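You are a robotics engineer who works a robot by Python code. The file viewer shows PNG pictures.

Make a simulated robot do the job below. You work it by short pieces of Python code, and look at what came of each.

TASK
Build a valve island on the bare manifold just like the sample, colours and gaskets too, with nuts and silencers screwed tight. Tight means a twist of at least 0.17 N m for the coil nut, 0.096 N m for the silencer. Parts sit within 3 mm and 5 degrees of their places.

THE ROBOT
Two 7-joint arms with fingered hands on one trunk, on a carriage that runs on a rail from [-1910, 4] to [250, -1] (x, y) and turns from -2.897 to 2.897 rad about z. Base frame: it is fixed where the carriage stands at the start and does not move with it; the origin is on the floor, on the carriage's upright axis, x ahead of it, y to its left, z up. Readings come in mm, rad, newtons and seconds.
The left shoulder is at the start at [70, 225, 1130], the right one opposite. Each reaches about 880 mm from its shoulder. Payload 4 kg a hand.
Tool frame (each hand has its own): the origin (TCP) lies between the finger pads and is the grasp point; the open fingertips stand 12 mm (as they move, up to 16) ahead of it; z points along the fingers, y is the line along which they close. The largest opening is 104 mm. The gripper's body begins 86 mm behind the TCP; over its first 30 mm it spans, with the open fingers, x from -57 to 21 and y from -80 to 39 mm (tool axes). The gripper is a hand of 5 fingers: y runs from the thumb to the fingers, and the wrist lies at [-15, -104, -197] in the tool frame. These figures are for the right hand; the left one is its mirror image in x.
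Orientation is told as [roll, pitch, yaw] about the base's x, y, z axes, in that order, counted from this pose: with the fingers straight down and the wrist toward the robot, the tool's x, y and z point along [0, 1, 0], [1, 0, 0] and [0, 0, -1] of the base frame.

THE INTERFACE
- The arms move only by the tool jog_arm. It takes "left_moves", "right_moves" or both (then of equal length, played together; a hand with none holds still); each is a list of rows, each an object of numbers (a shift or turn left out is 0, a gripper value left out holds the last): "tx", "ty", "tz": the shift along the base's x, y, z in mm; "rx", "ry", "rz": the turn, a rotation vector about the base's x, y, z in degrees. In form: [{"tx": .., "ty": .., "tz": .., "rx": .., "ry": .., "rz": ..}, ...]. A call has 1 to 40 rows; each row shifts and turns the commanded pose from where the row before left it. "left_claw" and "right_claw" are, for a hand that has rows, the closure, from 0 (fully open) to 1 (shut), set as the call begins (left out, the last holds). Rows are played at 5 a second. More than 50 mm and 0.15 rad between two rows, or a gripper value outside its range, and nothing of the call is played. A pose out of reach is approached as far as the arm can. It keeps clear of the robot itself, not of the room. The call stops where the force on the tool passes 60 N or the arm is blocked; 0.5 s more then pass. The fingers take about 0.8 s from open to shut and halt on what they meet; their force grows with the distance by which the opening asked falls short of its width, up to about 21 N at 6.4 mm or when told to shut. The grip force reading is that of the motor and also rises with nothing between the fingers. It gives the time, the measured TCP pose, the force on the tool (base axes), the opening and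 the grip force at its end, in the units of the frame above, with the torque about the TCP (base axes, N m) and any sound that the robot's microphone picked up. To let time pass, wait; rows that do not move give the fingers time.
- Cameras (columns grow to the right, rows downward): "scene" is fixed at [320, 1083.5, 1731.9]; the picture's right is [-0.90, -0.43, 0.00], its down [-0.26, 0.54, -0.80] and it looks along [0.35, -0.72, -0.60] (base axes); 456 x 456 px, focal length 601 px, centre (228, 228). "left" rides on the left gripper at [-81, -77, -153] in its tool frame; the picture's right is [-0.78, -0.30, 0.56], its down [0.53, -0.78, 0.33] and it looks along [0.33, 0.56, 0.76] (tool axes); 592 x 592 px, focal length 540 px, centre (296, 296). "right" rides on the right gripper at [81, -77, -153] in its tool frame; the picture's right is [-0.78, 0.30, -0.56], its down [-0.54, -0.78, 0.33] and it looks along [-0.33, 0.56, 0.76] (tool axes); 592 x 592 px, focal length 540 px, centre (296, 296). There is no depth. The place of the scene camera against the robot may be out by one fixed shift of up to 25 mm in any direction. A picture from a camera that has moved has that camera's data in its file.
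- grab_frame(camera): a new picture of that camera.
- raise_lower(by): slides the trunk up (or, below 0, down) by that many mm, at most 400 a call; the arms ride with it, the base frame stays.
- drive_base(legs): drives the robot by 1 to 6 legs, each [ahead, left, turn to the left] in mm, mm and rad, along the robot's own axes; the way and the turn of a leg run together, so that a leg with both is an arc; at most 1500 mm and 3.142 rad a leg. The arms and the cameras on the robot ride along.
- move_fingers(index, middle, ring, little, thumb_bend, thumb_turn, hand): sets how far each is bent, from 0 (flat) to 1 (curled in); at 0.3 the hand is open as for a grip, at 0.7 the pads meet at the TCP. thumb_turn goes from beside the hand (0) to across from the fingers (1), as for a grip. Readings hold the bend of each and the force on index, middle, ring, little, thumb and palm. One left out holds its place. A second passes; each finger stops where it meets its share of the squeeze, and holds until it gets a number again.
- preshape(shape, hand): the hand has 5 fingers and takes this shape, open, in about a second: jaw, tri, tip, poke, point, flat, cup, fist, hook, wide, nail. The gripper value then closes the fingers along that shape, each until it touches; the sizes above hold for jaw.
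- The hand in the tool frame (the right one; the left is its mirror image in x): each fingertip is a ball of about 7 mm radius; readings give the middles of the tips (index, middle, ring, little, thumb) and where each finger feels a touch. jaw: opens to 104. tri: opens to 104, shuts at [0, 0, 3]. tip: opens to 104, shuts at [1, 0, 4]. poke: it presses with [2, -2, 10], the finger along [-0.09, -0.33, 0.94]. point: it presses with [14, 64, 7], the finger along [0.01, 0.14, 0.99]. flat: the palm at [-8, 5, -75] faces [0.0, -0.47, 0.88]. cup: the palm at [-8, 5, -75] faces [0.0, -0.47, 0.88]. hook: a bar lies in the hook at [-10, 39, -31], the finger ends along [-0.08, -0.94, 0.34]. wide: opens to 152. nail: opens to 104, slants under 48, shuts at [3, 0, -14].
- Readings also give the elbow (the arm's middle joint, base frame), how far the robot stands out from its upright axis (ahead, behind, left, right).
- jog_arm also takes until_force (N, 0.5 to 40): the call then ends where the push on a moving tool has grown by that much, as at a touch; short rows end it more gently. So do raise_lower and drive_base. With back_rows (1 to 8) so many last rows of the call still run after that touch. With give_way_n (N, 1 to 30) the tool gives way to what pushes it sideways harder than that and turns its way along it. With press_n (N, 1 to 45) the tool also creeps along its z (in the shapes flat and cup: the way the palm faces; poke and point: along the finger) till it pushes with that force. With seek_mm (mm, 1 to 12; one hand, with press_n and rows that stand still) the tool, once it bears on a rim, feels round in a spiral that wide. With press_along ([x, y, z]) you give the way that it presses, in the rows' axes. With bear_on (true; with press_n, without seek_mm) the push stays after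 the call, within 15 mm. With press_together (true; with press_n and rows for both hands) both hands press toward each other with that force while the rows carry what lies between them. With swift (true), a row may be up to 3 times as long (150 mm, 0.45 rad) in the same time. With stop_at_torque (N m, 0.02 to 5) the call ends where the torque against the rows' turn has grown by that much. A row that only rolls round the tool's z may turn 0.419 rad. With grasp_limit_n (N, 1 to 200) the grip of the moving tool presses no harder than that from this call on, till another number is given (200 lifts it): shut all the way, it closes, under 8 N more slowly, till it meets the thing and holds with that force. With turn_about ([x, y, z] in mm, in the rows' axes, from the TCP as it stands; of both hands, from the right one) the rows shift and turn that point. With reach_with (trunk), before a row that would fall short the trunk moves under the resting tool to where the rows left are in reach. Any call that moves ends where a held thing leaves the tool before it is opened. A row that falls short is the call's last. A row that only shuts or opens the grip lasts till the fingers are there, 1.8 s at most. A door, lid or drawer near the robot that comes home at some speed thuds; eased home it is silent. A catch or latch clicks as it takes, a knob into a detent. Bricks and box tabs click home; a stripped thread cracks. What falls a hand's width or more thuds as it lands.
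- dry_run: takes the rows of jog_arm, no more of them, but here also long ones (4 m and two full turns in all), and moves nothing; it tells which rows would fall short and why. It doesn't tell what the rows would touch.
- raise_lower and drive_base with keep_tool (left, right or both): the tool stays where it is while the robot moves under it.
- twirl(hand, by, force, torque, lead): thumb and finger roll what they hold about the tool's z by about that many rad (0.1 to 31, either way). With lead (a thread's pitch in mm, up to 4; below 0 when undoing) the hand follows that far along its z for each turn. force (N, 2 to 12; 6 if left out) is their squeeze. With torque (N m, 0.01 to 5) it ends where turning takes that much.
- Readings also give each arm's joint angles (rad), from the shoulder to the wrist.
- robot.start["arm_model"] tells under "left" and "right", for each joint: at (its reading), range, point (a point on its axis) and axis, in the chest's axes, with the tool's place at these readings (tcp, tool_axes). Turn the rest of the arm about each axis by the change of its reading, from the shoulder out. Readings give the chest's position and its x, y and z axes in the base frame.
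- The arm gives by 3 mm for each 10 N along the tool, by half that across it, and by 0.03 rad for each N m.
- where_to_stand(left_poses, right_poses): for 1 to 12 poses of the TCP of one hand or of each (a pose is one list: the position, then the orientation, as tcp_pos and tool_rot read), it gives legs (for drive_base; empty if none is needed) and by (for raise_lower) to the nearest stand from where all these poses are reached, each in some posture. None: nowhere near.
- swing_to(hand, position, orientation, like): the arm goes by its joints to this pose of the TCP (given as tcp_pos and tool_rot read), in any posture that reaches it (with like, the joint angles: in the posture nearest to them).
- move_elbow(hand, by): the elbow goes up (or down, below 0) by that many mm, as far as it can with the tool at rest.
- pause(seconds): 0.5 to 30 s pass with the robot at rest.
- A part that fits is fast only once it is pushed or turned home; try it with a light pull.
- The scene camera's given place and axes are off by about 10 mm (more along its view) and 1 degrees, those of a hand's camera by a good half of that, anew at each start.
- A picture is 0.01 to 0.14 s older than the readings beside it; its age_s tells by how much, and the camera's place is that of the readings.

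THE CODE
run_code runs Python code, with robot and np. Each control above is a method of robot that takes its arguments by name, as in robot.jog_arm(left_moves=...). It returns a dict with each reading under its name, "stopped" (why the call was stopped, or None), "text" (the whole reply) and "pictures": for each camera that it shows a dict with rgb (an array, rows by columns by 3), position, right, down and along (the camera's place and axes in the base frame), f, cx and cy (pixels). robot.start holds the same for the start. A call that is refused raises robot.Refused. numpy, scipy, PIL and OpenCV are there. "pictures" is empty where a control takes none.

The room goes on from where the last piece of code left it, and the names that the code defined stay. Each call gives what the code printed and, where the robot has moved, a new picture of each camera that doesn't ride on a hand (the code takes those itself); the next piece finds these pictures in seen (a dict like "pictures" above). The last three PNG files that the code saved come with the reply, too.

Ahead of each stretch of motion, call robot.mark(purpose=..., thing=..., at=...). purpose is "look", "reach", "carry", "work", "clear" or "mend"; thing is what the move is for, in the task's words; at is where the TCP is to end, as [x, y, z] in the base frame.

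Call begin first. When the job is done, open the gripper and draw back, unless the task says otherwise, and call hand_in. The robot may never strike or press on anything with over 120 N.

Request:
begin()

```text
The code runs in /workdir/runs/start0.
t: 0.0
left_tcp_pos: [455.6, 152.6, 1153.5]
left_tool_rot: [0.002, 0.0, 0.003]
left_contact_force: [-0.2, -0.5, -0.5]
left_wrist_torque: [0.03, 0.01, -0.01]
left_gripper_width: 103.8
left_gripper_force: 0.1
left_shape: jaw
left_bend: [0.3, 0.3, 0.3, 0.3, 0.3, 0.97]
left_finger forces: [0.0, 0.0, 0.0, 0.0, 0.1, 0.0]
left_fingertips: [[-6.2, 58.4, 3.0], [10.8, 58.6, 4.2], [27.8, 59.5, 0.1], [43.1, 57.2, -19.4], [-0.4, -59.0, 1.3]]
left_joint angles: [2.068, 0.834, -1.375, 2.105, 1.529, -1.695, 1.26]
left_elbow: [282.3, 461.8, 1247.2]
right_tcp_pos: [572.8, -284.7, 1122.6]
right_tool_rot: [0.001, 0.001, 0.0]
right_contact_force: [-0.4, -1.1, 0.9]
right_wrist_torque: [-0.01, -0.02, 0.0]
right_gripper_width: 103.5
right_gripper_force: 0.0
right_shape: jaw
right_bend: [0.3, 0.3, 0.3, 0.3, 0.3, 0.97]
right_finger forces: [0.0, 0.1, 0.0, 0.0, 0.0, 0.1]
right_fingertips: [[6.4, 58.2, 2.9], [-11.0, 59.1, 3.9], [-28.3, 58.9, 0.4], [-43.4, 57.6, -19.3], [0.0, -58.9, 1.5]]
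right_joint angles: [1.45, 0.887, -0.796, 1.78, -1.997, 1.78, -2.478]
right_elbow: [296.4, -478.9, 1117.4]
trunk travel left (down, up): [-625.0, 315.0]
robot x, y, heading: [1.8, -2.9, 0.0]
stands out: [648.0, 2130.0, 532.0, 560.0]
chest position: [1.0, -0.6, 1130.6]
chest axes: [[1.0, 0.0, 0.0], [0.0, 1.0, 0.0], [0.0, 0.0, 1.0]]
at 0 s; pictures: scene
```

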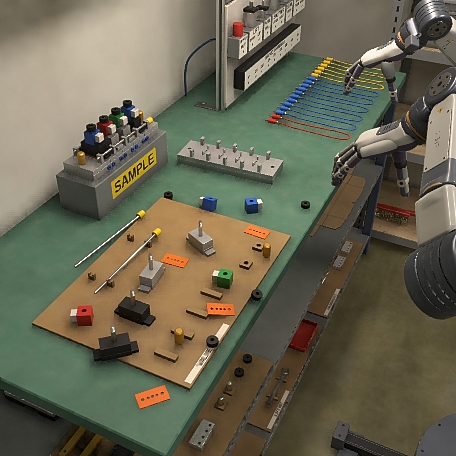

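```python
from PIL import Image
import cv2, json
print(robot.start.keys())
print({k:v for k,v in robot.start.items() if k not in('pictures','text')})
def save(p,name,scale=2,crop=None):
    im=Image.fromarray(np.asarray(p['rgb']).astype(np.uint8))
    if crop: im=im.crop(crop)
    im=im.resize((int(im.width*scale),int(im.height*scale)),Image.LANCZOS)
    im.save(name)
P={}
for c in ['scene','left','right']:
    r=robot.grab_frame(camera=c)
    p=r['pictures'][c]
    P[c]=p
    print(c,{k:v for k,v in p.items() if k!='rgb'})
save(P['scene'],'s.png',3)
save(P['left'],'l.png',2)
save(P['right'],'r.png',2)
```

```text
dict_keys(['stopped', 'text', 't', 'left_tcp_pos', 'left_tool_rot', 'left_contact_force', 'left_wrist_torque', 'left_gripper_width', 'left_gripper_force', 'left_shape', 'left_bend', 'left_finger forces', 'left_fingertips', 'left_joint angles', 'left_elbow', 'right_tcp_pos', 'right_tool_rot', 'right_contact_force', 'right_wrist_torque', 'right_gripper_width', 'right_gripper_force', 'right_shape', 'right_bend', 'right_finger forces', 'right_fingertips', 'right_joint angles', 'right_elbow', 'trunk travel left (down, up)', 'robot x, y, heading', 'stands out', 'chest position', 'chest axes', 'pictures', 'arm_model'])
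{'stopped': None, 't': 0.0, 'left_tcp_pos': [455.6, 152.6, 1153.5], 'left_tool_rot': [0.002, 0.0, 0.003], 'left_contact_force': [-0.2, -0.5, -0.5], 'left_wrist_torque': [0.03, 0.01, -0.01], 'left_gripper_width': 103.8, 'left_gripper_force': 0.1, 'left_shape': 'jaw', 'left_bend': [0.3, 0.3, 0.3, 0.3, 0.3, 0.97], 'left_finger forces': [0.0, 0.0, 0.0, 0.0, 0.1, 0.0], 'left_fingertips': [[-6.2, 58.4, 3.0], [10.8, 58.6, 4.2], [27.8, 59.5, 0.1], [43.1, 57.2, -19.4], [-0.4, -59.0, 1.3]], 'left_joint angles': [2.068, 0.834, -1.375, 2.105, 1.529, -1.695, 1.26], 'left_elbow': [282.3, 461.8, 1247.2], 'right_tcp_pos': [572.8, -284.7, 1122.6], 'right_tool_rot': [0.001, 0.001, 0.0], 'right_contact_force': [-0.4, -1.1, 0.9], 'right_wrist_torque': [-0.01, -0.02, 0.0], 'right_gripper_width': 103.5, 'right_gripper_force': 0.0, 'right_shape': 'jaw', 'right_bend': [0.3, 0.3, 0.3, 0.3, 0.3, 0.97], 'right_finger forces': [0.0, 0.1, 0.0, 0.0, 0.0, 0.1], 'right_fingertips': [[6.4, 58.2, 2.9], [-11.0, 59.1, 3.9], [-28.3, 58.9, 0.4], [-43.4, 57.6, -19.3], [0.0, -58.9, 1.5]], 'right_joint angles': [1.45, 0.887, -0.796, 1.78, -1.997, 1.78, -2.478], 'right_elbow': [296.4, -478.9, 1117.4], 'trunk travel left (down, up)': [-625.0, 315.0], 'robot x, y, heading': [1.8, -2.9, 0.0], 'stands out': [648.0, 2130.0, 532.0, 560.0], 'chest position': [1.0, -0.6, 1130.6], 'chest axes': [[1.0, 0.0, 0.0], [0.0, 1.0, 0.0], [0.0, 0.0, 1.0]], 'arm_model': {'left': {'at': [2.06839, 0.83357, -1.37514, 2.10487, 1.52838, -1.69524, 1.2603], 'range': [[-1.15192, 2.96706], [-0.40143, 2.56563], [-2.56563, 2.56563], [0.03491, 2.51327], [-2.86234, 2.86234], [-2.00713, 2.00713], [-3.00197, 3.00197]], 'point': [[70.0, 155.0, 0.0], [70.0, 225.0, 0.0], [130.2, 300.5, 32.7], [281.7, 463.5, 119.5], [314.7, 372.8, 159.1], [351.4, 167.3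, 220.5], [384.5, 167.3, 176.6]], 'axis': [[0.0, -1.0, 0.0], [-0.4774, 0.0, 0.8787], [-0.5907, -0.7403, -0.3209], [0.5947, -0.1307, -0.7932], [-0.1687, 0.9444, -0.2821], [-0.7601, -0.3069, -0.5728], [-0.6018, -0.0004, 0.7987]], 'slides': [False, False, False, False, False, False, False], 'tcp': [455.9, 152.4, 23.3], 'tool_axes': [[-0.0013, 1.0, -0.0005], [1.0, 0.0013, -0.0001], [-0.0001, -0.0005, -1.0]]}, 'right': {'at': [1.45054, 0.8868, -0.79587, 1.78006, -1.99596, 1.78093, -2.47767], 'range': [[-1.15192, 2.96706], [-0.40143, 2.56563], [-2.56563, 2.56563], [0.03491, 2.51327], [-2.86234, 2.86234], [-2.00713, 2.00713], [-3.00197, 3.00197]], 'point': [[70.0, -155.0, 0.0], [70.0, -225.0, 0.0], [134.0, -304.1, -7.7], [296.0, -479.5, -13.2], [361.0, -431.1, 52.5], [467.5, -299.9, 189.6], [500.6, -299.9, 145.7]], 'axis': [[0.0, -1.0, 0.0], [-0.1199, 0.0, -0.9928], [0.6274, -0.775, -0.0757], [-0.4527, -0.4421, 0.7744], [0.4894, 0.6027, 0.6302], [-0.4923, 0.7875, -0.3709], [0.6019, 0.0002, -0.7986]], 'slides': [False, False, False, False, False, False, False], 'tcp': [571.9, -284.9, -7.6], 'tool_axes': [[-0.0002, 1.0, 0.0], [1.0, 0.0002, 0.0001], [0.0001, 0.0, -1.0]]}}}
scene {'position': array([ 320. , 1083.5, 1731.9]), 'right': array([-0.9026, -0.4304,  0.    ]), 'down': array([-0.2571,  0.5391, -0.8021]), 'along': array([ 0.3452, -0.724 , -0.5972]), 'f': 601.2, 'cx': 228.0, 'cy': 228.0, 'age_s': 0.108}
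left {'position': array([ 380. ,   72.6, 1305.9]), 'right': array([-0.2968, -0.7758, -0.5568]), 'down': array([-0.7771,  0.5351, -0.3314]), 'along': array([ 0.5552,  0.3342, -0.7617]), 'f': 540.4, 'cx': 296.0, 'cy': 296.0, 'age_s': 0.032}
right {'position': array([ 494.4, -203.7, 1274.6]), 'right': array([ 0.2956, -0.7755,  0.5578]), 'down': array([-0.7763, -0.5353, -0.333 ]), 'along': array([ 0.5568, -0.3346, -0.7603]), 'f': 540.4, 'cx': 296.0, 'cy': 296.0, 'age_s': 0.038}
at 0 s; pictures: s.png, l.png, r.png
```

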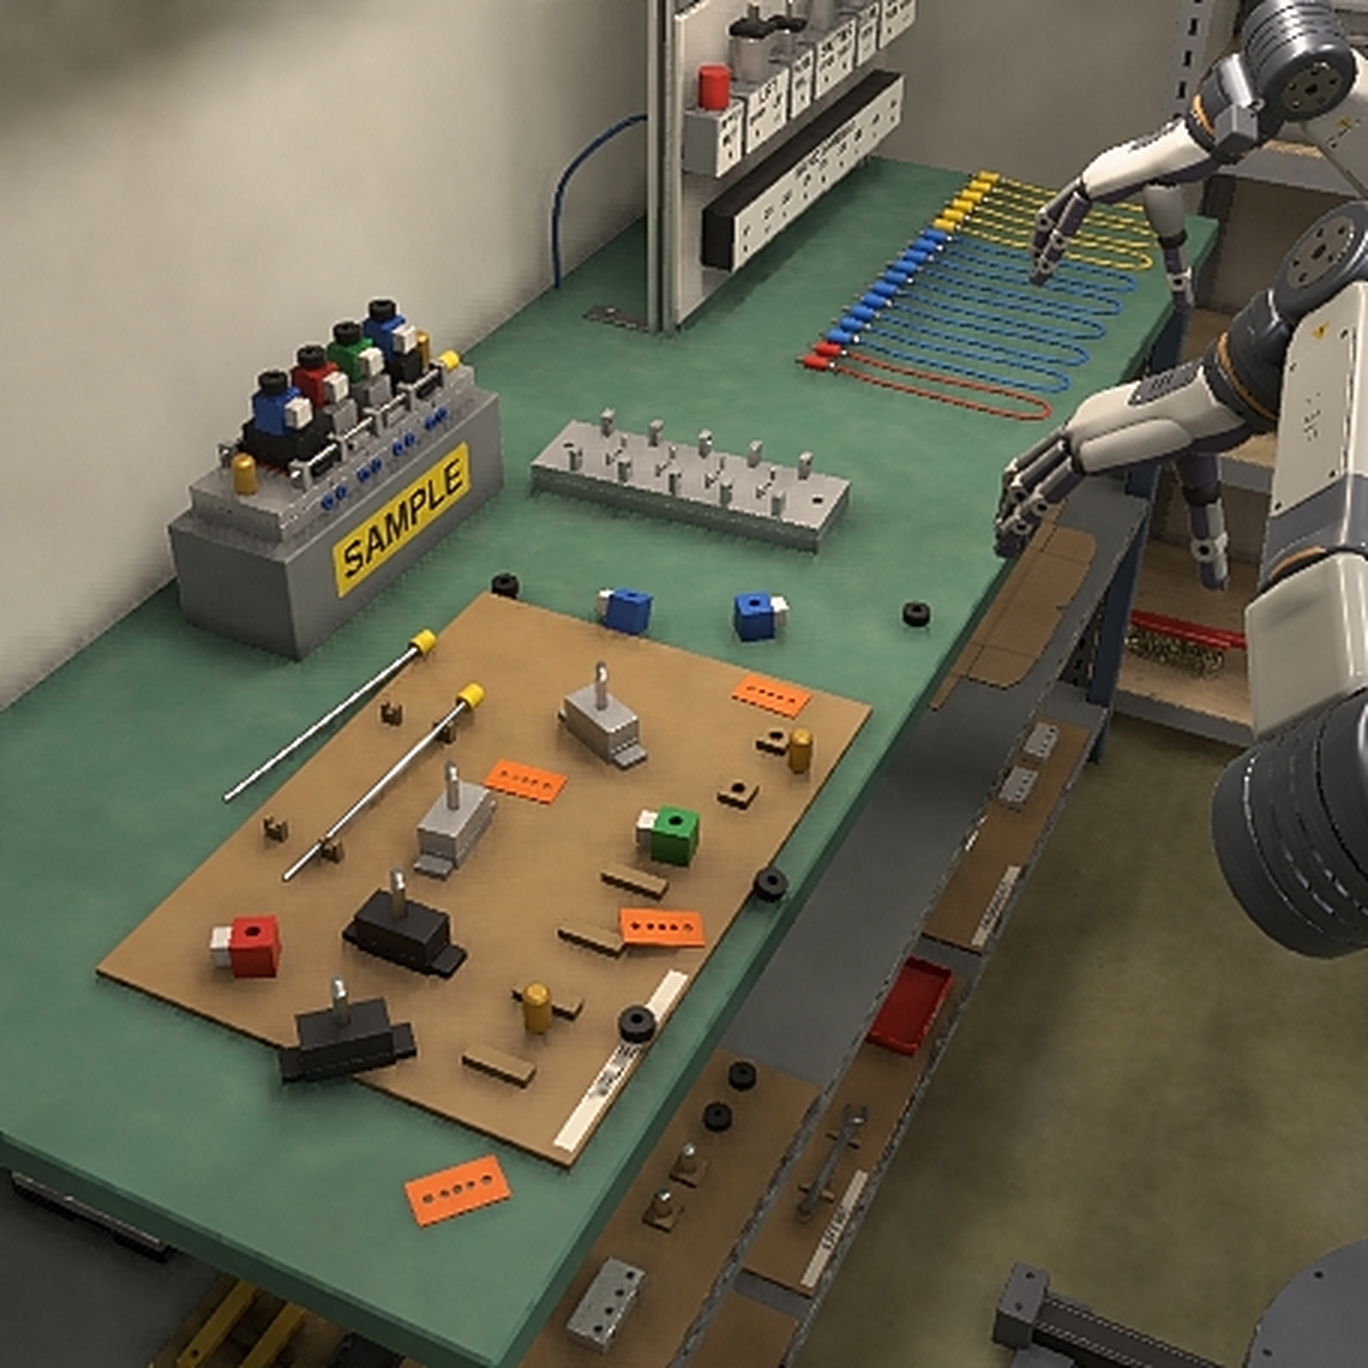

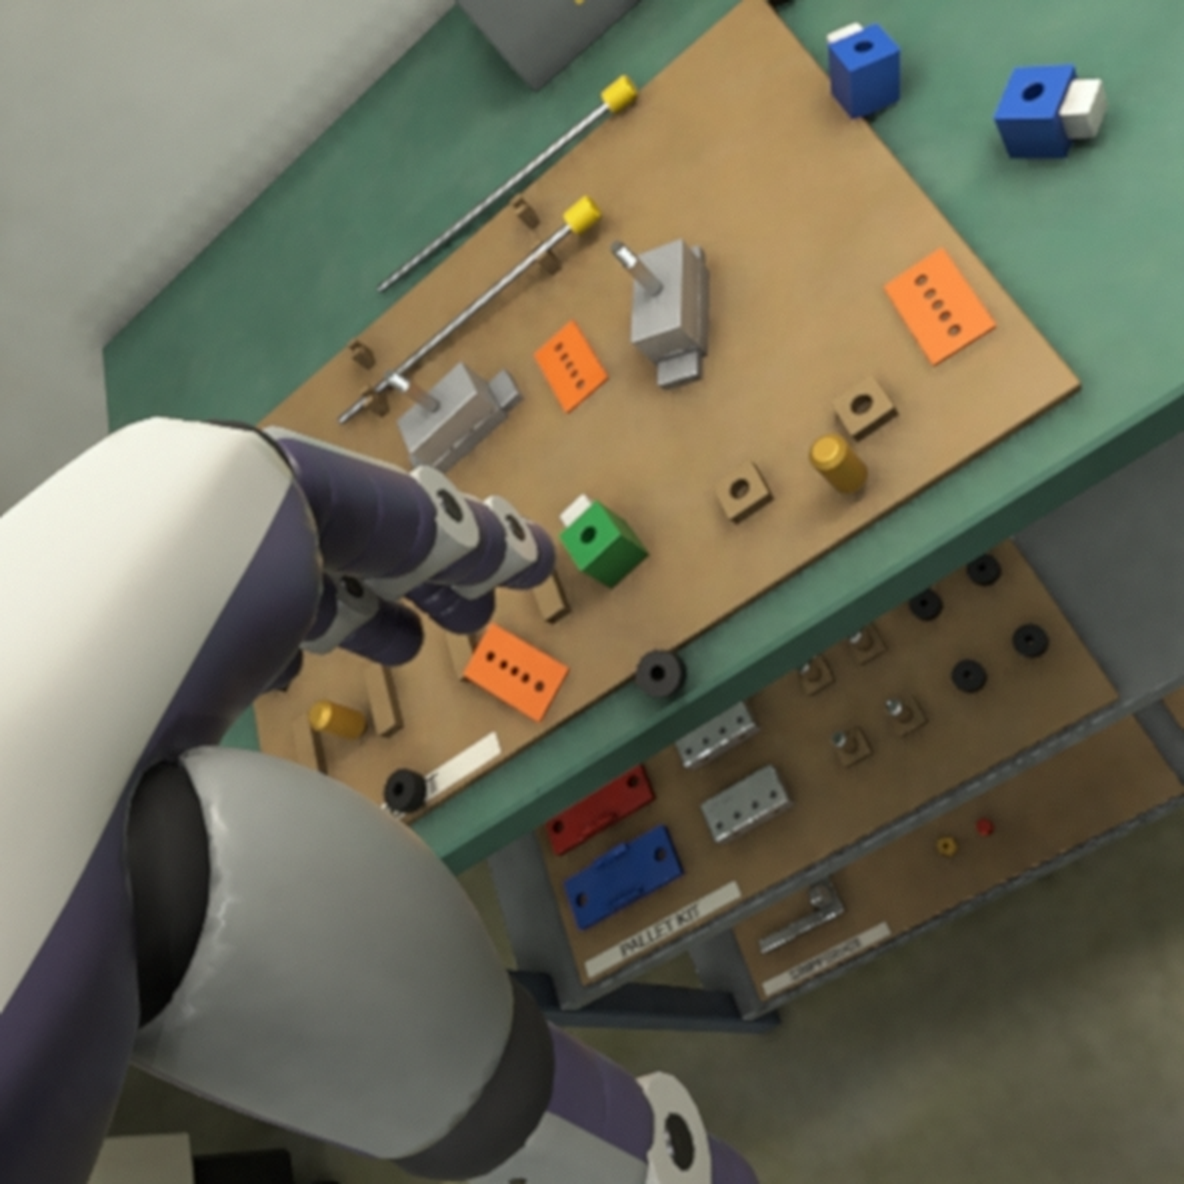

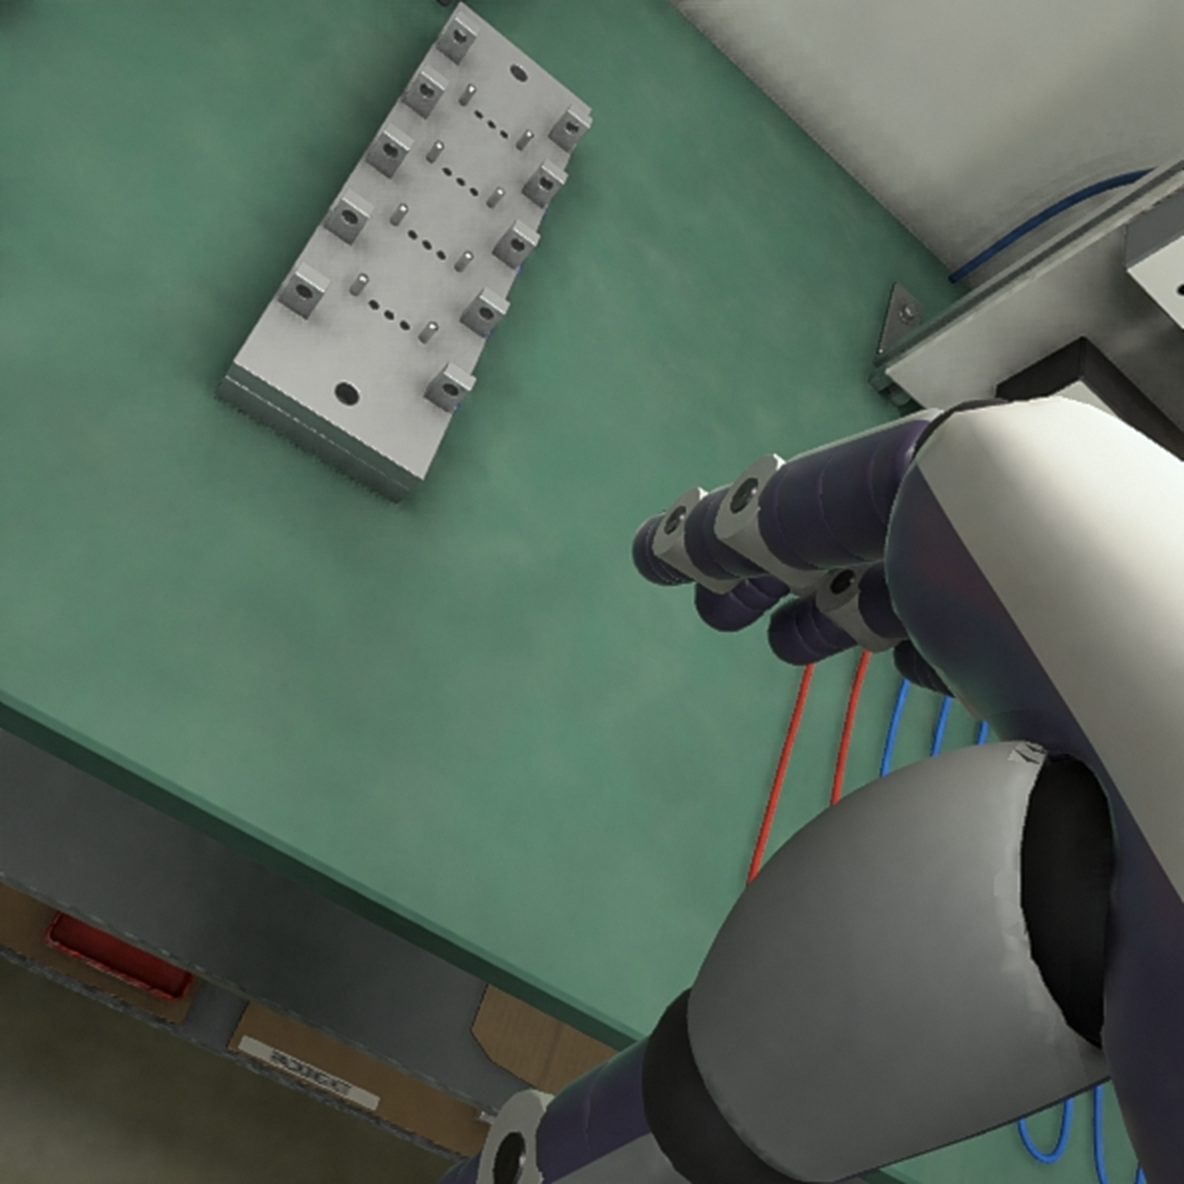

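```python
def grab(c,n=6):
    acc=None
    for i in range(n):
        p=robot.grab_frame(camera=c)['pictures'][c]
        a=np.asarray(p['rgb']).astype(np.float32)
        acc=a if acc is None else acc+a
    p=dict(p); p['rgb']=np.clip(acc/n,0,255)
    return p
def save(p,name,scale=2,crop=None,gamma=1.0):
    a=np.asarray(p['rgb']).astype(np.float32)
    if gamma!=1: a=255*(a/255)**gamma
    im=Image.fromarray(np.clip(a+0.5,0,255).astype(np.uint8))
    if crop: im=im.crop(crop)
    im=im.resize((int(im.width*scale),int(im.height*scale)),Image.BICUBIC)
    im.save(name)
S0=grab('scene',12); L0=grab('left',8); R0=grab('right',8)
save(S0,'s.png',10,(50,90,175,225),0.8)
save(S0,'s2.png',10,(170,125,290,190))
save(R0,'r.png',5,(95,0,315,260))
```

```text
at 0 s; pictures: s.png, s2.png, r.png
```

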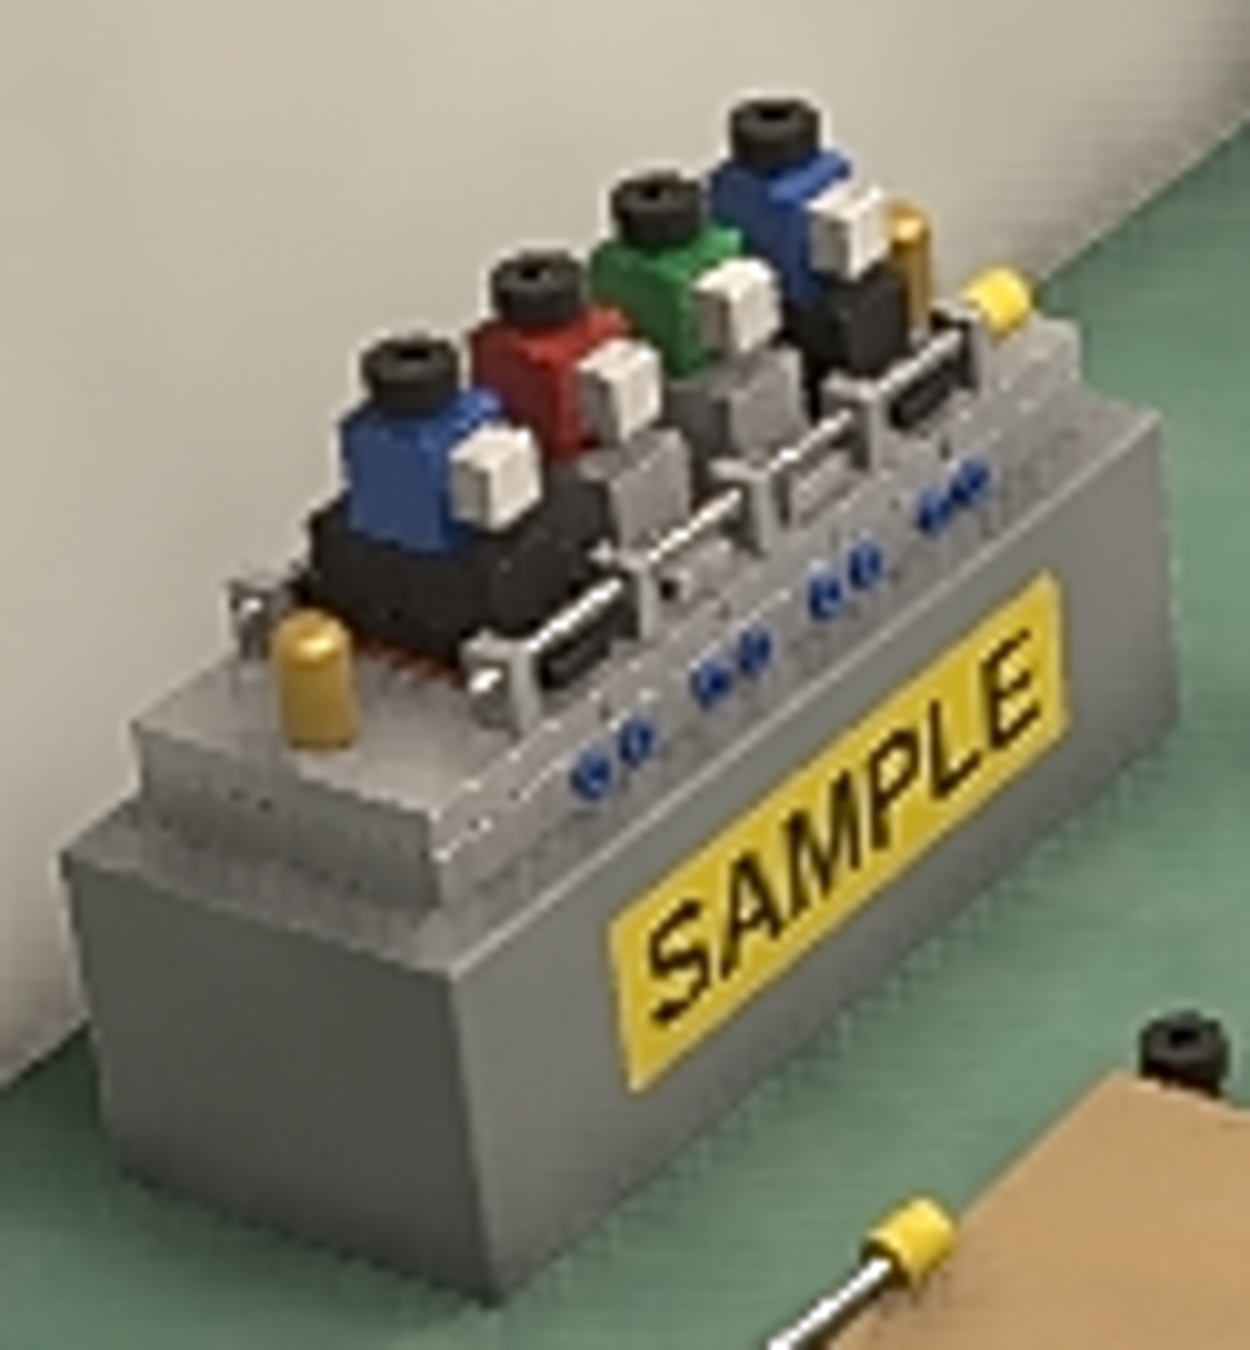

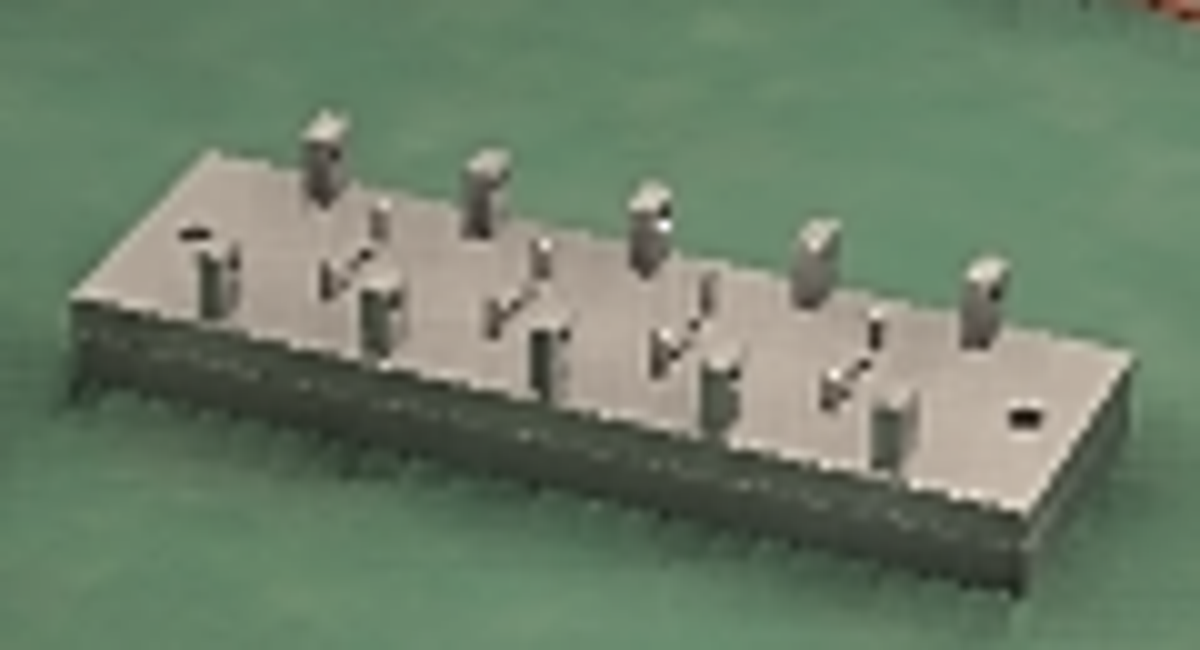

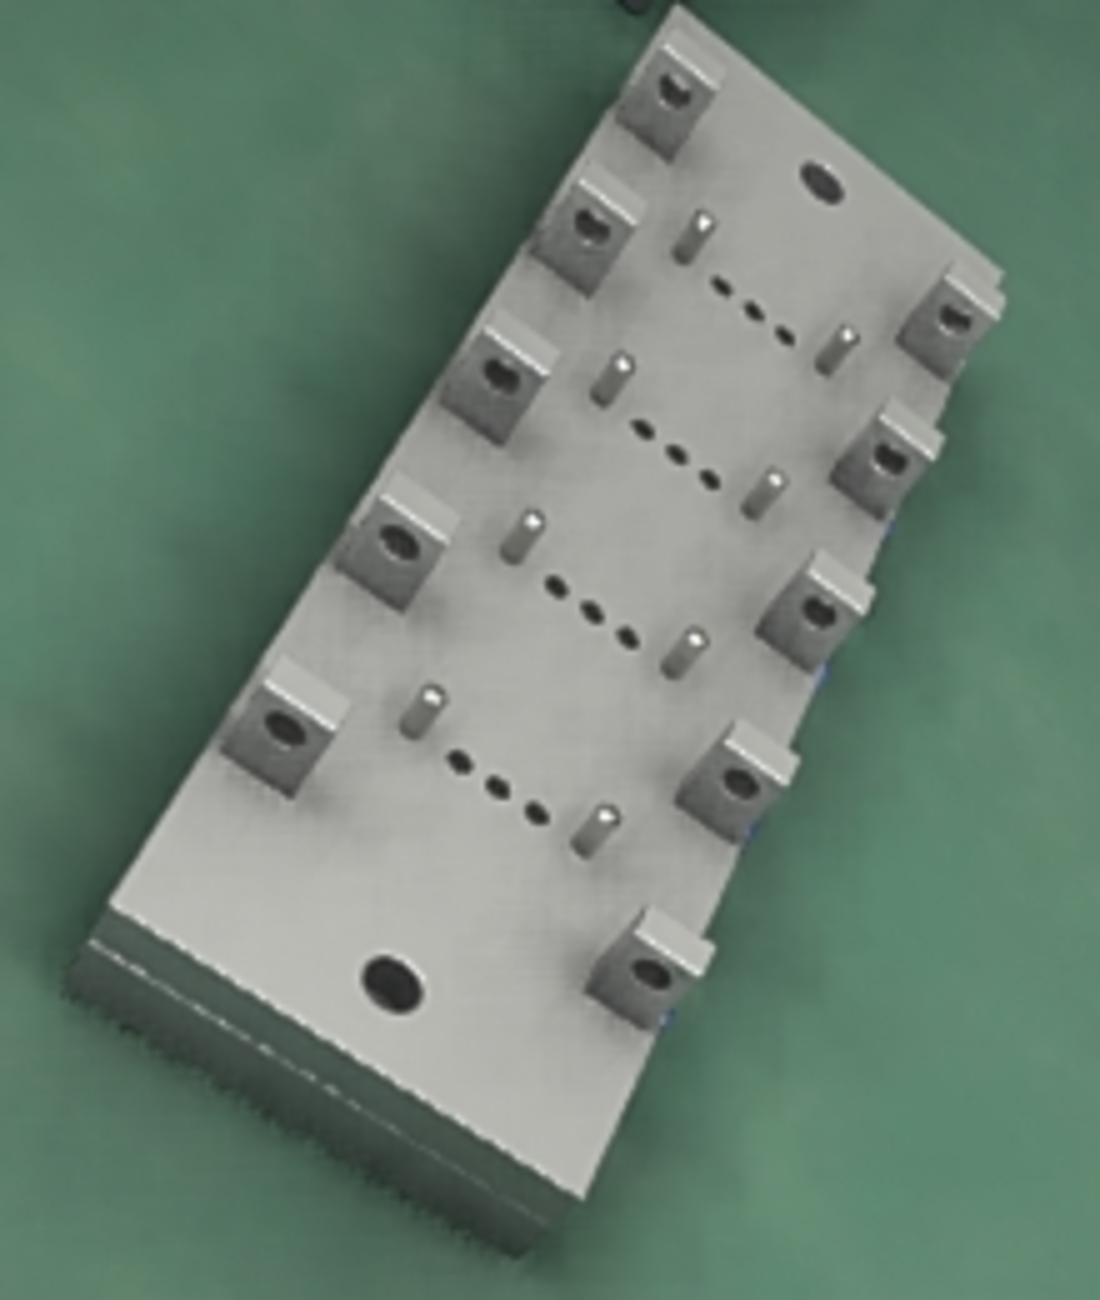

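```python
def ray(p,u,v):
    d=np.array(p['along'])+np.array(p['right'])*(u-p['cx'])/p['f']+np.array(p['down'])*(v-p['cy'])/p['f']
    return np.array(p['position'],float),d/np.linalg.norm(d)
def onz(p,u,v,z):
    o,d=ray(p,u,v); return o+d*(z-o[2])/d[2]
def proj(p,X):
    X=np.asarray(X,float)-np.array(p['position'])
    z=X@np.array(p['along'])
    return np.stack([p['cx']+p['f']*(X@np.array(p['right']))/z,p['cy']+p['f']*(X@np.array(p['down']))/z],-1)
def tri(*obs):
    A=np.zeros((3,3));b=np.zeros(3);rs=[]
    for p,u,v in obs:
        o,d=ray(p,u,v);M=np.eye(3)-np.outer(d,d);A+=M;b+=M@o;rs.append((o,M))
    X=np.linalg.solve(A,b)
    return X,[round(float(np.linalg.norm(M@(X-o))),1) for o,M in rs]
np.set_printoptions(precision=1,suppress=True)
sR=lambda u,v:(R0,95+u/5,v/5)
sS=lambda u,v:(S0,170+u/10,125+v/10)
for n,a,b in [('nearL',(110,903),(1028,517)),('nearR',(585,1198),(1135,355)),('farL',(678,5),(72,297)),('farR',(1003,270),(210,152)),('holeN',(392,984),(1024,418)),('holeF',(822,183),(195,235)),('nearLbot',(62,985),(1022,595))]:
    print(n,tri(sR(*a),sS(*b)))
sL=lambda u,v:(L0,u/2,v/2)
s3=lambda u,v:(S0,u/3,v/3)
for n,a,b in [('board nearR',(1080,383),(872,708)),('gask1',(938,305),(771,694)),('gask2',(569,366),(525,781)),('gask3',(514,671),(661,927)),('green',(588,535),(676,821)),('blue1',(863,46),(632,596)),('blue2',(1033,91),(755,603)),('nut',(657,673),(771,880)),('nut2',(398,789),(637,1020)),('knob1',(620,94),(424,641)),('knob2',(582,215),(470,696)),('tip1',(380,290),(226,798)),('tip2',(341,420),(286,878)),('samp corner',(537,88),(299,660)),('v1 top',(620,250),(601,665)),('v2 top',(396,380),(451,764)),('sil1',(828,450),(801,736)),('sil2',(320,716),(537,991))]:
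    print(n,tri(sL(*a),s3(*b)))
save(L0,'l.png',4,(150,0,450,300))
save(L0,'l2.png',4,(130,200,430,450))
save(S0,'s.png',6,(25,185,260,420))
```

```text
nearL (array([ 786.3, -188.1,  886.3]), [11.7, 11.7])
nearR (array([ 792.9, -282. ,  884.3]), [11.4, 11.4])
farL (array([1072.1, -174.2,  890. ]), [8.7, 8.7])
farR (array([1078.4, -265.9,  889.5]), [8.4, 8.4])
holeN (array([ 806.3, -233.7,  886.4]), [11.7, 11.7])
holeF (array([1058.5, -220.9,  889.3]), [8.8, 8.8])
nearLbot (array([ 785.6, -188.5,  861.1]), [13.0, 13.0])
board nearR (array([657.1,  15. , 870.8]), [13.1, 13.1])
gask1 (array([732.7,  41.2, 876.3]), [13.3, 13.3])
gask2 (array([851.2, 222.1, 880.7]), [13.2, 13.2])
gask3 (array([690.8, 317. , 885.3]), [14.6, 14.6])
green (array([718.6, 239.7, 906.6]), [13.6, 13.6])
blue1 (array([880.7,  -4.2, 898.9]), [10.9, 10.9])
blue2 (array([787.6, -46.1, 893.4]), [11.5, 11.5])
nut (array([643.4, 242.1, 884.2]), [14.8, 14.8])
nut2 (array([664.5, 402.9, 892.9]), [14.9, 14.9])
knob1 (array([1006.1,  115.3,  889.7]), [12.7, 12.7])
knob2 (array([928.9, 170.3, 897.3]), [12.9, 12.9])
tip1 (array([1037.2,  332.2,  879.1]), [13.9, 13.9])
tip2 (array([943.4, 387.6, 885.8]), [13.5, 13.5])
samp corner (array([1095.3,  163.6,  875.4]), [11.9, 11.9])
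v1 top (array([825.8, 149.3, 945.2]), [12.9, 12.9])
v2 top (array([861.3, 298.3, 947.3]), [14.6, 14.6])
sil1 (array([676.9, 116.1, 907.8]), [13.2, 13.2])
sil2 (array([720.2, 427.9, 915.1]), [15.6, 15.6])
at 0 s; pictures: l.png, l2.png, s.png
```

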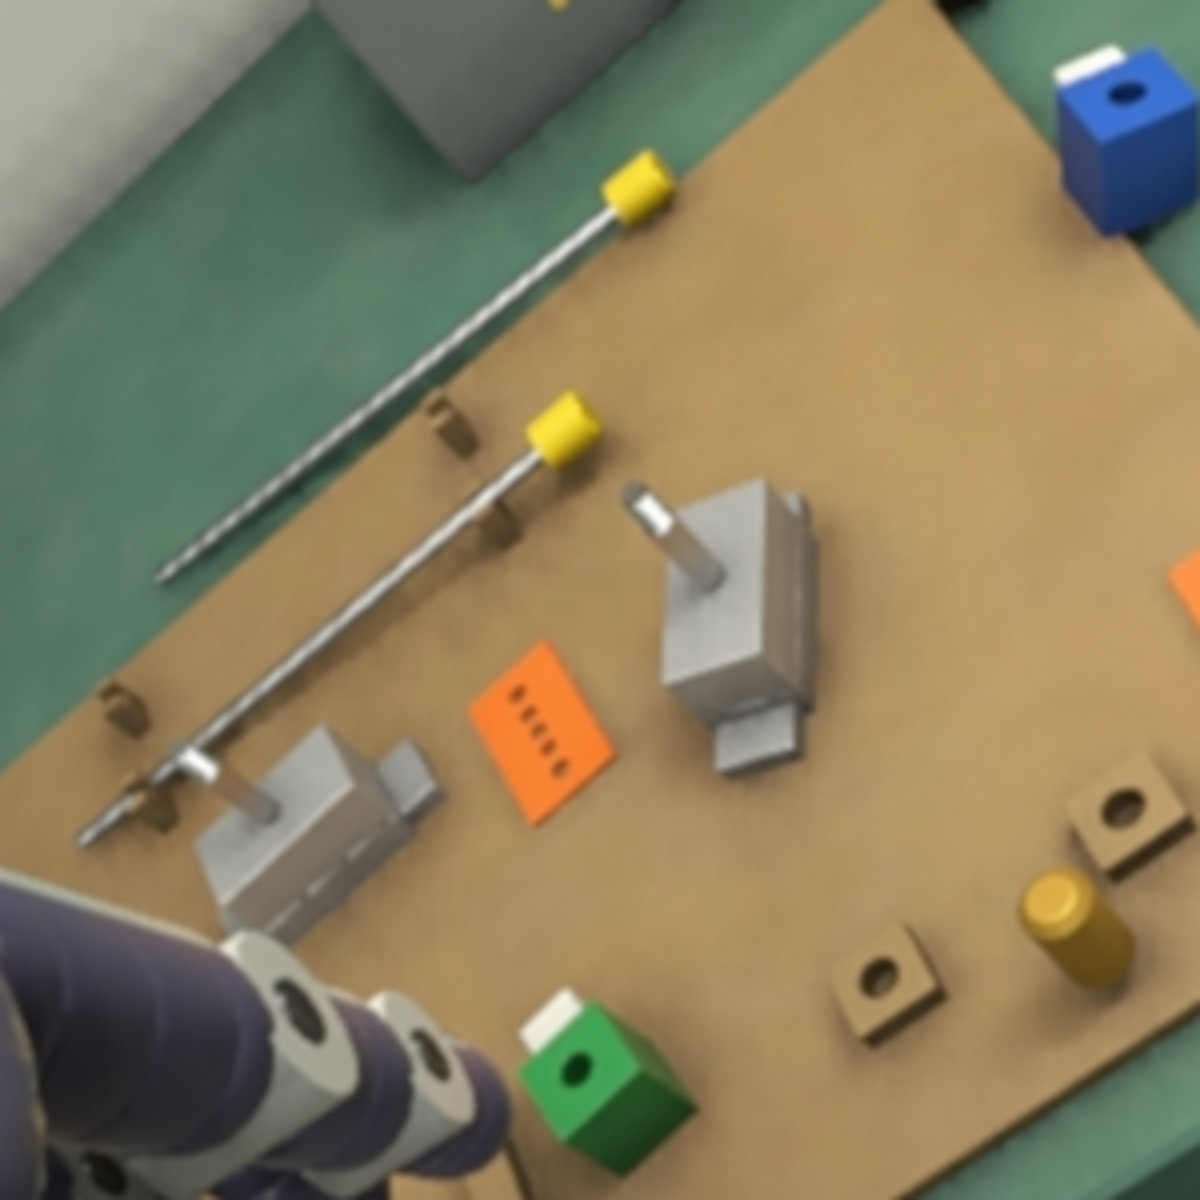

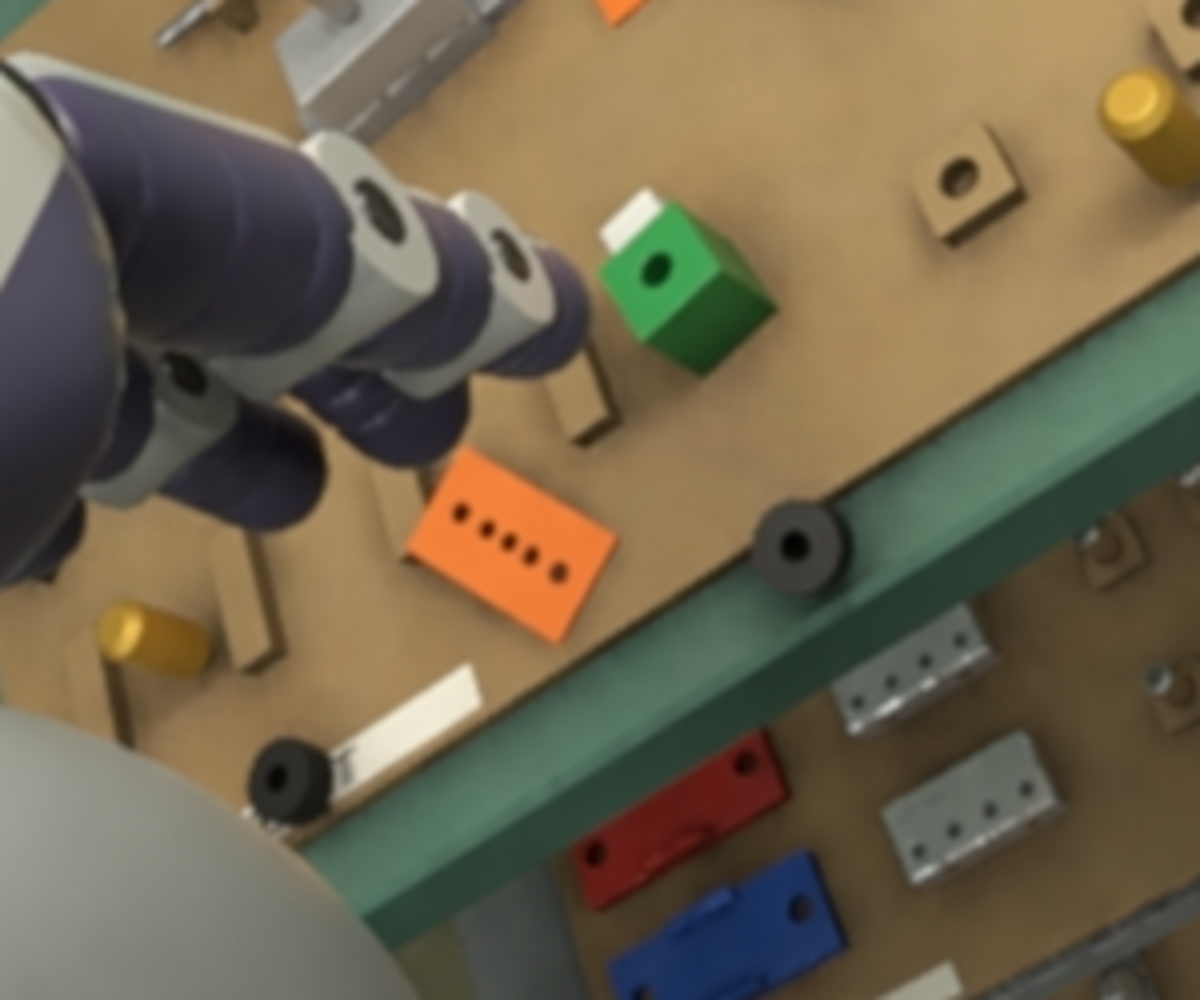

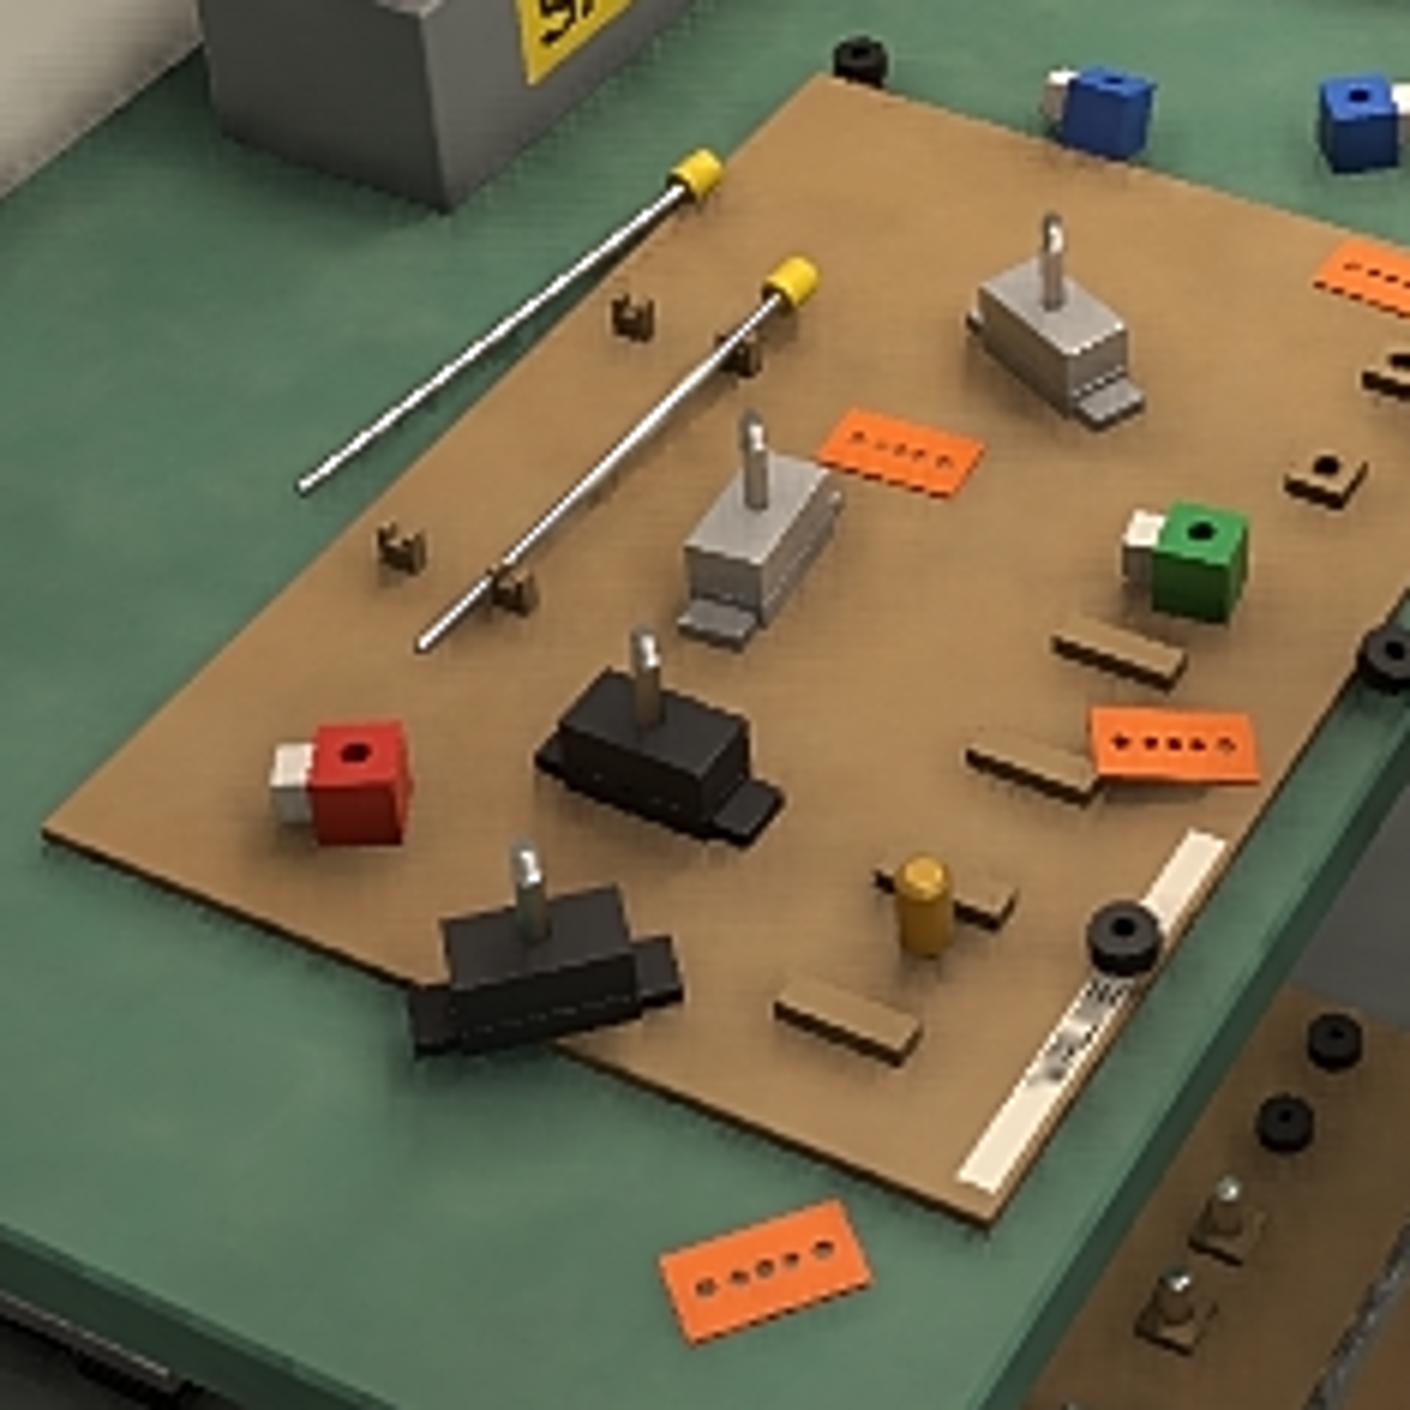

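```python
zt=860
for n,(u,v) in dict(wall1=(670,0),wall2=(950,265),edge1=(0,690),edge2=(640,1035),panel=(875,385),brk=(895,285),red1=(810,665),red1b=(752,880),manNL=(218,394),manNR=(398,502)).items():
    print('R',n,onz(R0,u/2,v/2,zt))
for n,(u,v) in dict(wall1=(105,345),wall2=(460,0),edge1=(1184,360),edge2=(420,825),samp=(537,88)).items():
    print('L',n,onz(L0,u/2,v/2,zt))
for n,(u,v) in dict(wall1=(0,710),wall2=(555,290),edge1=(520,1330),edge2=(1215,222),panel=(665,335),red=(800,361),redloop=(1050,410),samp=(299,660),samp2=(503,482),samp3=(182,620),manNL=(816,552),manFL=(531,492),lcorner=(0,1135),nutA=(915,620),nutB=(505,592)).items():
    print('S',n,onz(S0,u/3,v/3,zt))
print(robot.start['text'][-600:])
print([m for m in dir(robot) if not m.startswith('_')])
```

```text
R wall1 [1268.1 -278.8  860. ]
R wall2 [1271.2 -578.8  860. ]
R edge1 [ 617.1 -187.9  860. ]
R edge2 [ 614.1 -483.5  860. ]
R panel [1084.1 -531.4  860. ]
R brk [1194.6 -529.3  860. ]
R red1 [ 843.3 -529.8  860. ]
R red1b [ 707.4 -524.   860. ]
R manNL [ 771.7 -188.9  860. ]
R manNR [ 777.4 -278.8  860. ]
L wall1 [1268.1  648.1  860. ]
L wall2 [1265.5  190.9  860. ]
L edge1 [630.6 -19.5 860. ]
L edge2 [640.5 415.8 860. ]
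L samp [1098.5  168.2  860. ]
S wall1 [1299.4  291.5  860. ]
S wall2 [1282.7 -592.2  860. ]
S edge1 [650.4 598.7 860. ]
S edge2 [  643.4 -1117.3   860. ]
S panel [1117.9 -541.5  860. ]
S red [ 960.5 -547.1  860. ]
S redloop [ 688.9 -554.9  860. ]
S samp [1124.7  133.2  860. ]
S samp2 [1118.4 -190.2  860. ]
S samp3 [1248.3  127.9  860. ]
S manNL [ 802.4 -203.6  860. ]
S manFL [1085.1 -185.4  860. ]
S lcorner [1001.1  617.9  860. ]
S nutA [ 686.  -140.3  860. ]
S nutB [1022.   -27.4  860. ]
idth: 103.5
right_gripper_force: 0.0
right_shape: jaw
right_bend: [0.3, 0.3, 0.3, 0.3, 0.3, 0.97]
right_finger forces: [0.0, 0.1, 0.0, 0.0, 0.0, 0.1]
right_fingertips: [[6.4, 58.2, 2.9], [-11.0, 59.1, 3.9], [-28.3, 58.9, 0.4], [-43.4, 57.6, -19.3], [0.0, -58.9, 1.5]]
right_joint angles: [1.45, 0.887, -0.796, 1.78, -1.997, 1.78, -2.478]
right_elbow: [296.4, -478.9, 1117.4]
trunk travel left (down, up): [-625.0, 315.0]
robot x, y, heading: [1.8, -2.9, 0.0]
stands out: [648.0, 2130.0, 532.0, 560.0]
chest position: [1.0, -0.6, 1130.6]
chest axes: [[1.0, 0.0, 0.0], [0.0, 1.0, 0.0], [0.0, 0.0, 1.0]]
['Refused', 'start']
at 0 s; pictures: none, as the robot has not moved
```

```python
from scipy.spatial.transform import Rotation as Rot
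from scipy.optimize import least_squares
import pickle, copy
R_0=np.array([[0,1,0],[1,0,0],[0,0,-1.]]).T
def rpy2R(rpy): return Rot.from_euler('xyz',rpy).as_matrix()@R_0
def R2rpy(R): return Rot.from_matrix(R@R_0.T).as_euler('xyz')
def Rz(deg): return Rot.from_euler('z',deg,degrees=True).as_matrix()
def Ryaw(deg): return Rz(deg)@R_0
def adj(p,d):
    q=dict(p); Rm=Rot.from_rotvec(d[3:6]).as_matrix()
    q['position']=np.array(p['position'])+d[:3]
    M=np.array([p['right'],p['down'],p['along']]).T
    U,_,Vt=np.linalg.svd(M); M=Rm@U@Vt
    q['right'],q['down'],q['along']=M.T
    return q
obsRS=[((110,903),(1028,517),'m'),((585,1198),(1135,355),'m'),((678,5),(72,297),'m'),((1003,270),(210,152),'m'),((392,984),(1024,418),'m'),((822,183),(195,235),'m'),((62,985),(1022,595),'t')]
obsLS=[((1080,383),(872,708),'b'),((938,305),(771,694),'g'),((569,366),(525,781),'g'),((514,671),(661,927),''),((588,535),(676,821),''),((863,46),(632,596),''),((1033,91),(755,603),''),((657,673),(771,880),''),((398,789),(637,1020),''),((620,94),(424,641),''),((582,215),(470,696),''),((380,290),(226,798),''),((341,420),(286,878),''),((537,88),(299,660),'t'),((620,250),(601,665),'v'),((396,380),(451,764),'v'),((828,450),(801,736),'s'),((320,716),(537,991),'s')]
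def res(x,ret=False):
    S,L,R=adj(S0,x[:6]),adj(L0,x[6:12]),adj(R0,x[12:18]); r=[]; pts=[]
    g={}
    for a,b,k in obsRS:
        o=[(R,)+sR(*a)[1:],(S,)+sS(*b)[1:]]; X,_=tri(*o); pts.append(X); g.setdefault(k,[]).append(X[2])
        for p,u,v in o: r+=list((proj(p,X)-[u,v])/0.5)
    for a,b,k in obsLS:
        o=[(L,)+sL(*a)[1:],(S,)+s3(*b)[1:]]; X,_=tri(*o); pts.append(X); g.setdefault(k,[]).append(X[2])
        for p,u,v in o: r+=list((proj(p,X)-[u,v])/0.5)
    for k in 'mgvst': r+=list((np.array(g[k])-np.mean(g[k]))/1.0)
    r+=[(np.mean(g['b'])-np.mean(g['g'])+2)/1.5,(np.mean(g['b'])-np.mean(g['t'])-4)/2]
    r+=list(x[:3]/16)+list(x[3:6]/0.012)+list(x[6:9]/3)+list(x[9:12]/0.006)+list(x[12:15]/3)+list(x[15:18]/0.006)
    return pts if ret else np.array(r)
sol=least_squares(res,np.zeros(18),x_scale=[1,1,1,.001,.001,.001]*3)
print(sol.cost,np.round(sol.x,4).tolist())
for X in res(sol.x,True): print(X)
Sc=adj(S0,sol.x[:6]);Lc=adj(L0,sol.x[6:12]);Rc=adj(R0,sol.x[12:18])
```

```text
21.66561866326885 [-20.6938, 13.9481, -6.7545, -0.0101, 0.0146, 0.0009, -0.6357, -3.3214, 1.6003, -0.0024, 0.0057, -0.0065, 1.3622, 2.8311, -1.3626, 0.0048, 0.0053, 0.0006]
[ 764.4 -183.   892.5]
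[ 768.8 -272.4  894. ]
[1044.9 -168.6  893.1]
[1048.6 -256.6  894.9]
[ 782.9 -226.5  894.2]
[1030.3 -213.5  893.8]
[ 763.9 -183.3  867.4]
[638.2  11.8 871.2]
[713.2  37.6 876.3]
[834.1 216.  875.2]
[675.5 311.9 878.7]
[702.4 234.2 901.7]
[858.8  -6.9 899.1]
[765.5 -47.1 896.2]
[627.5 237.2 879. ]
[650.  398.6 885.1]
[987.  109.6 884.8]
[910.8 164.3 892.2]
[1022.3  325.2  869.3]
[929.1 381.1 876. ]
[1077.4  157.1  868.2]
[807.5 143.9 941.9]
[845.9 291.8 940.2]
[659.2 111.5 905.9]
[706.3 423.1 906.6]
at 0 s; pictures: none, as the robot has not moved
```

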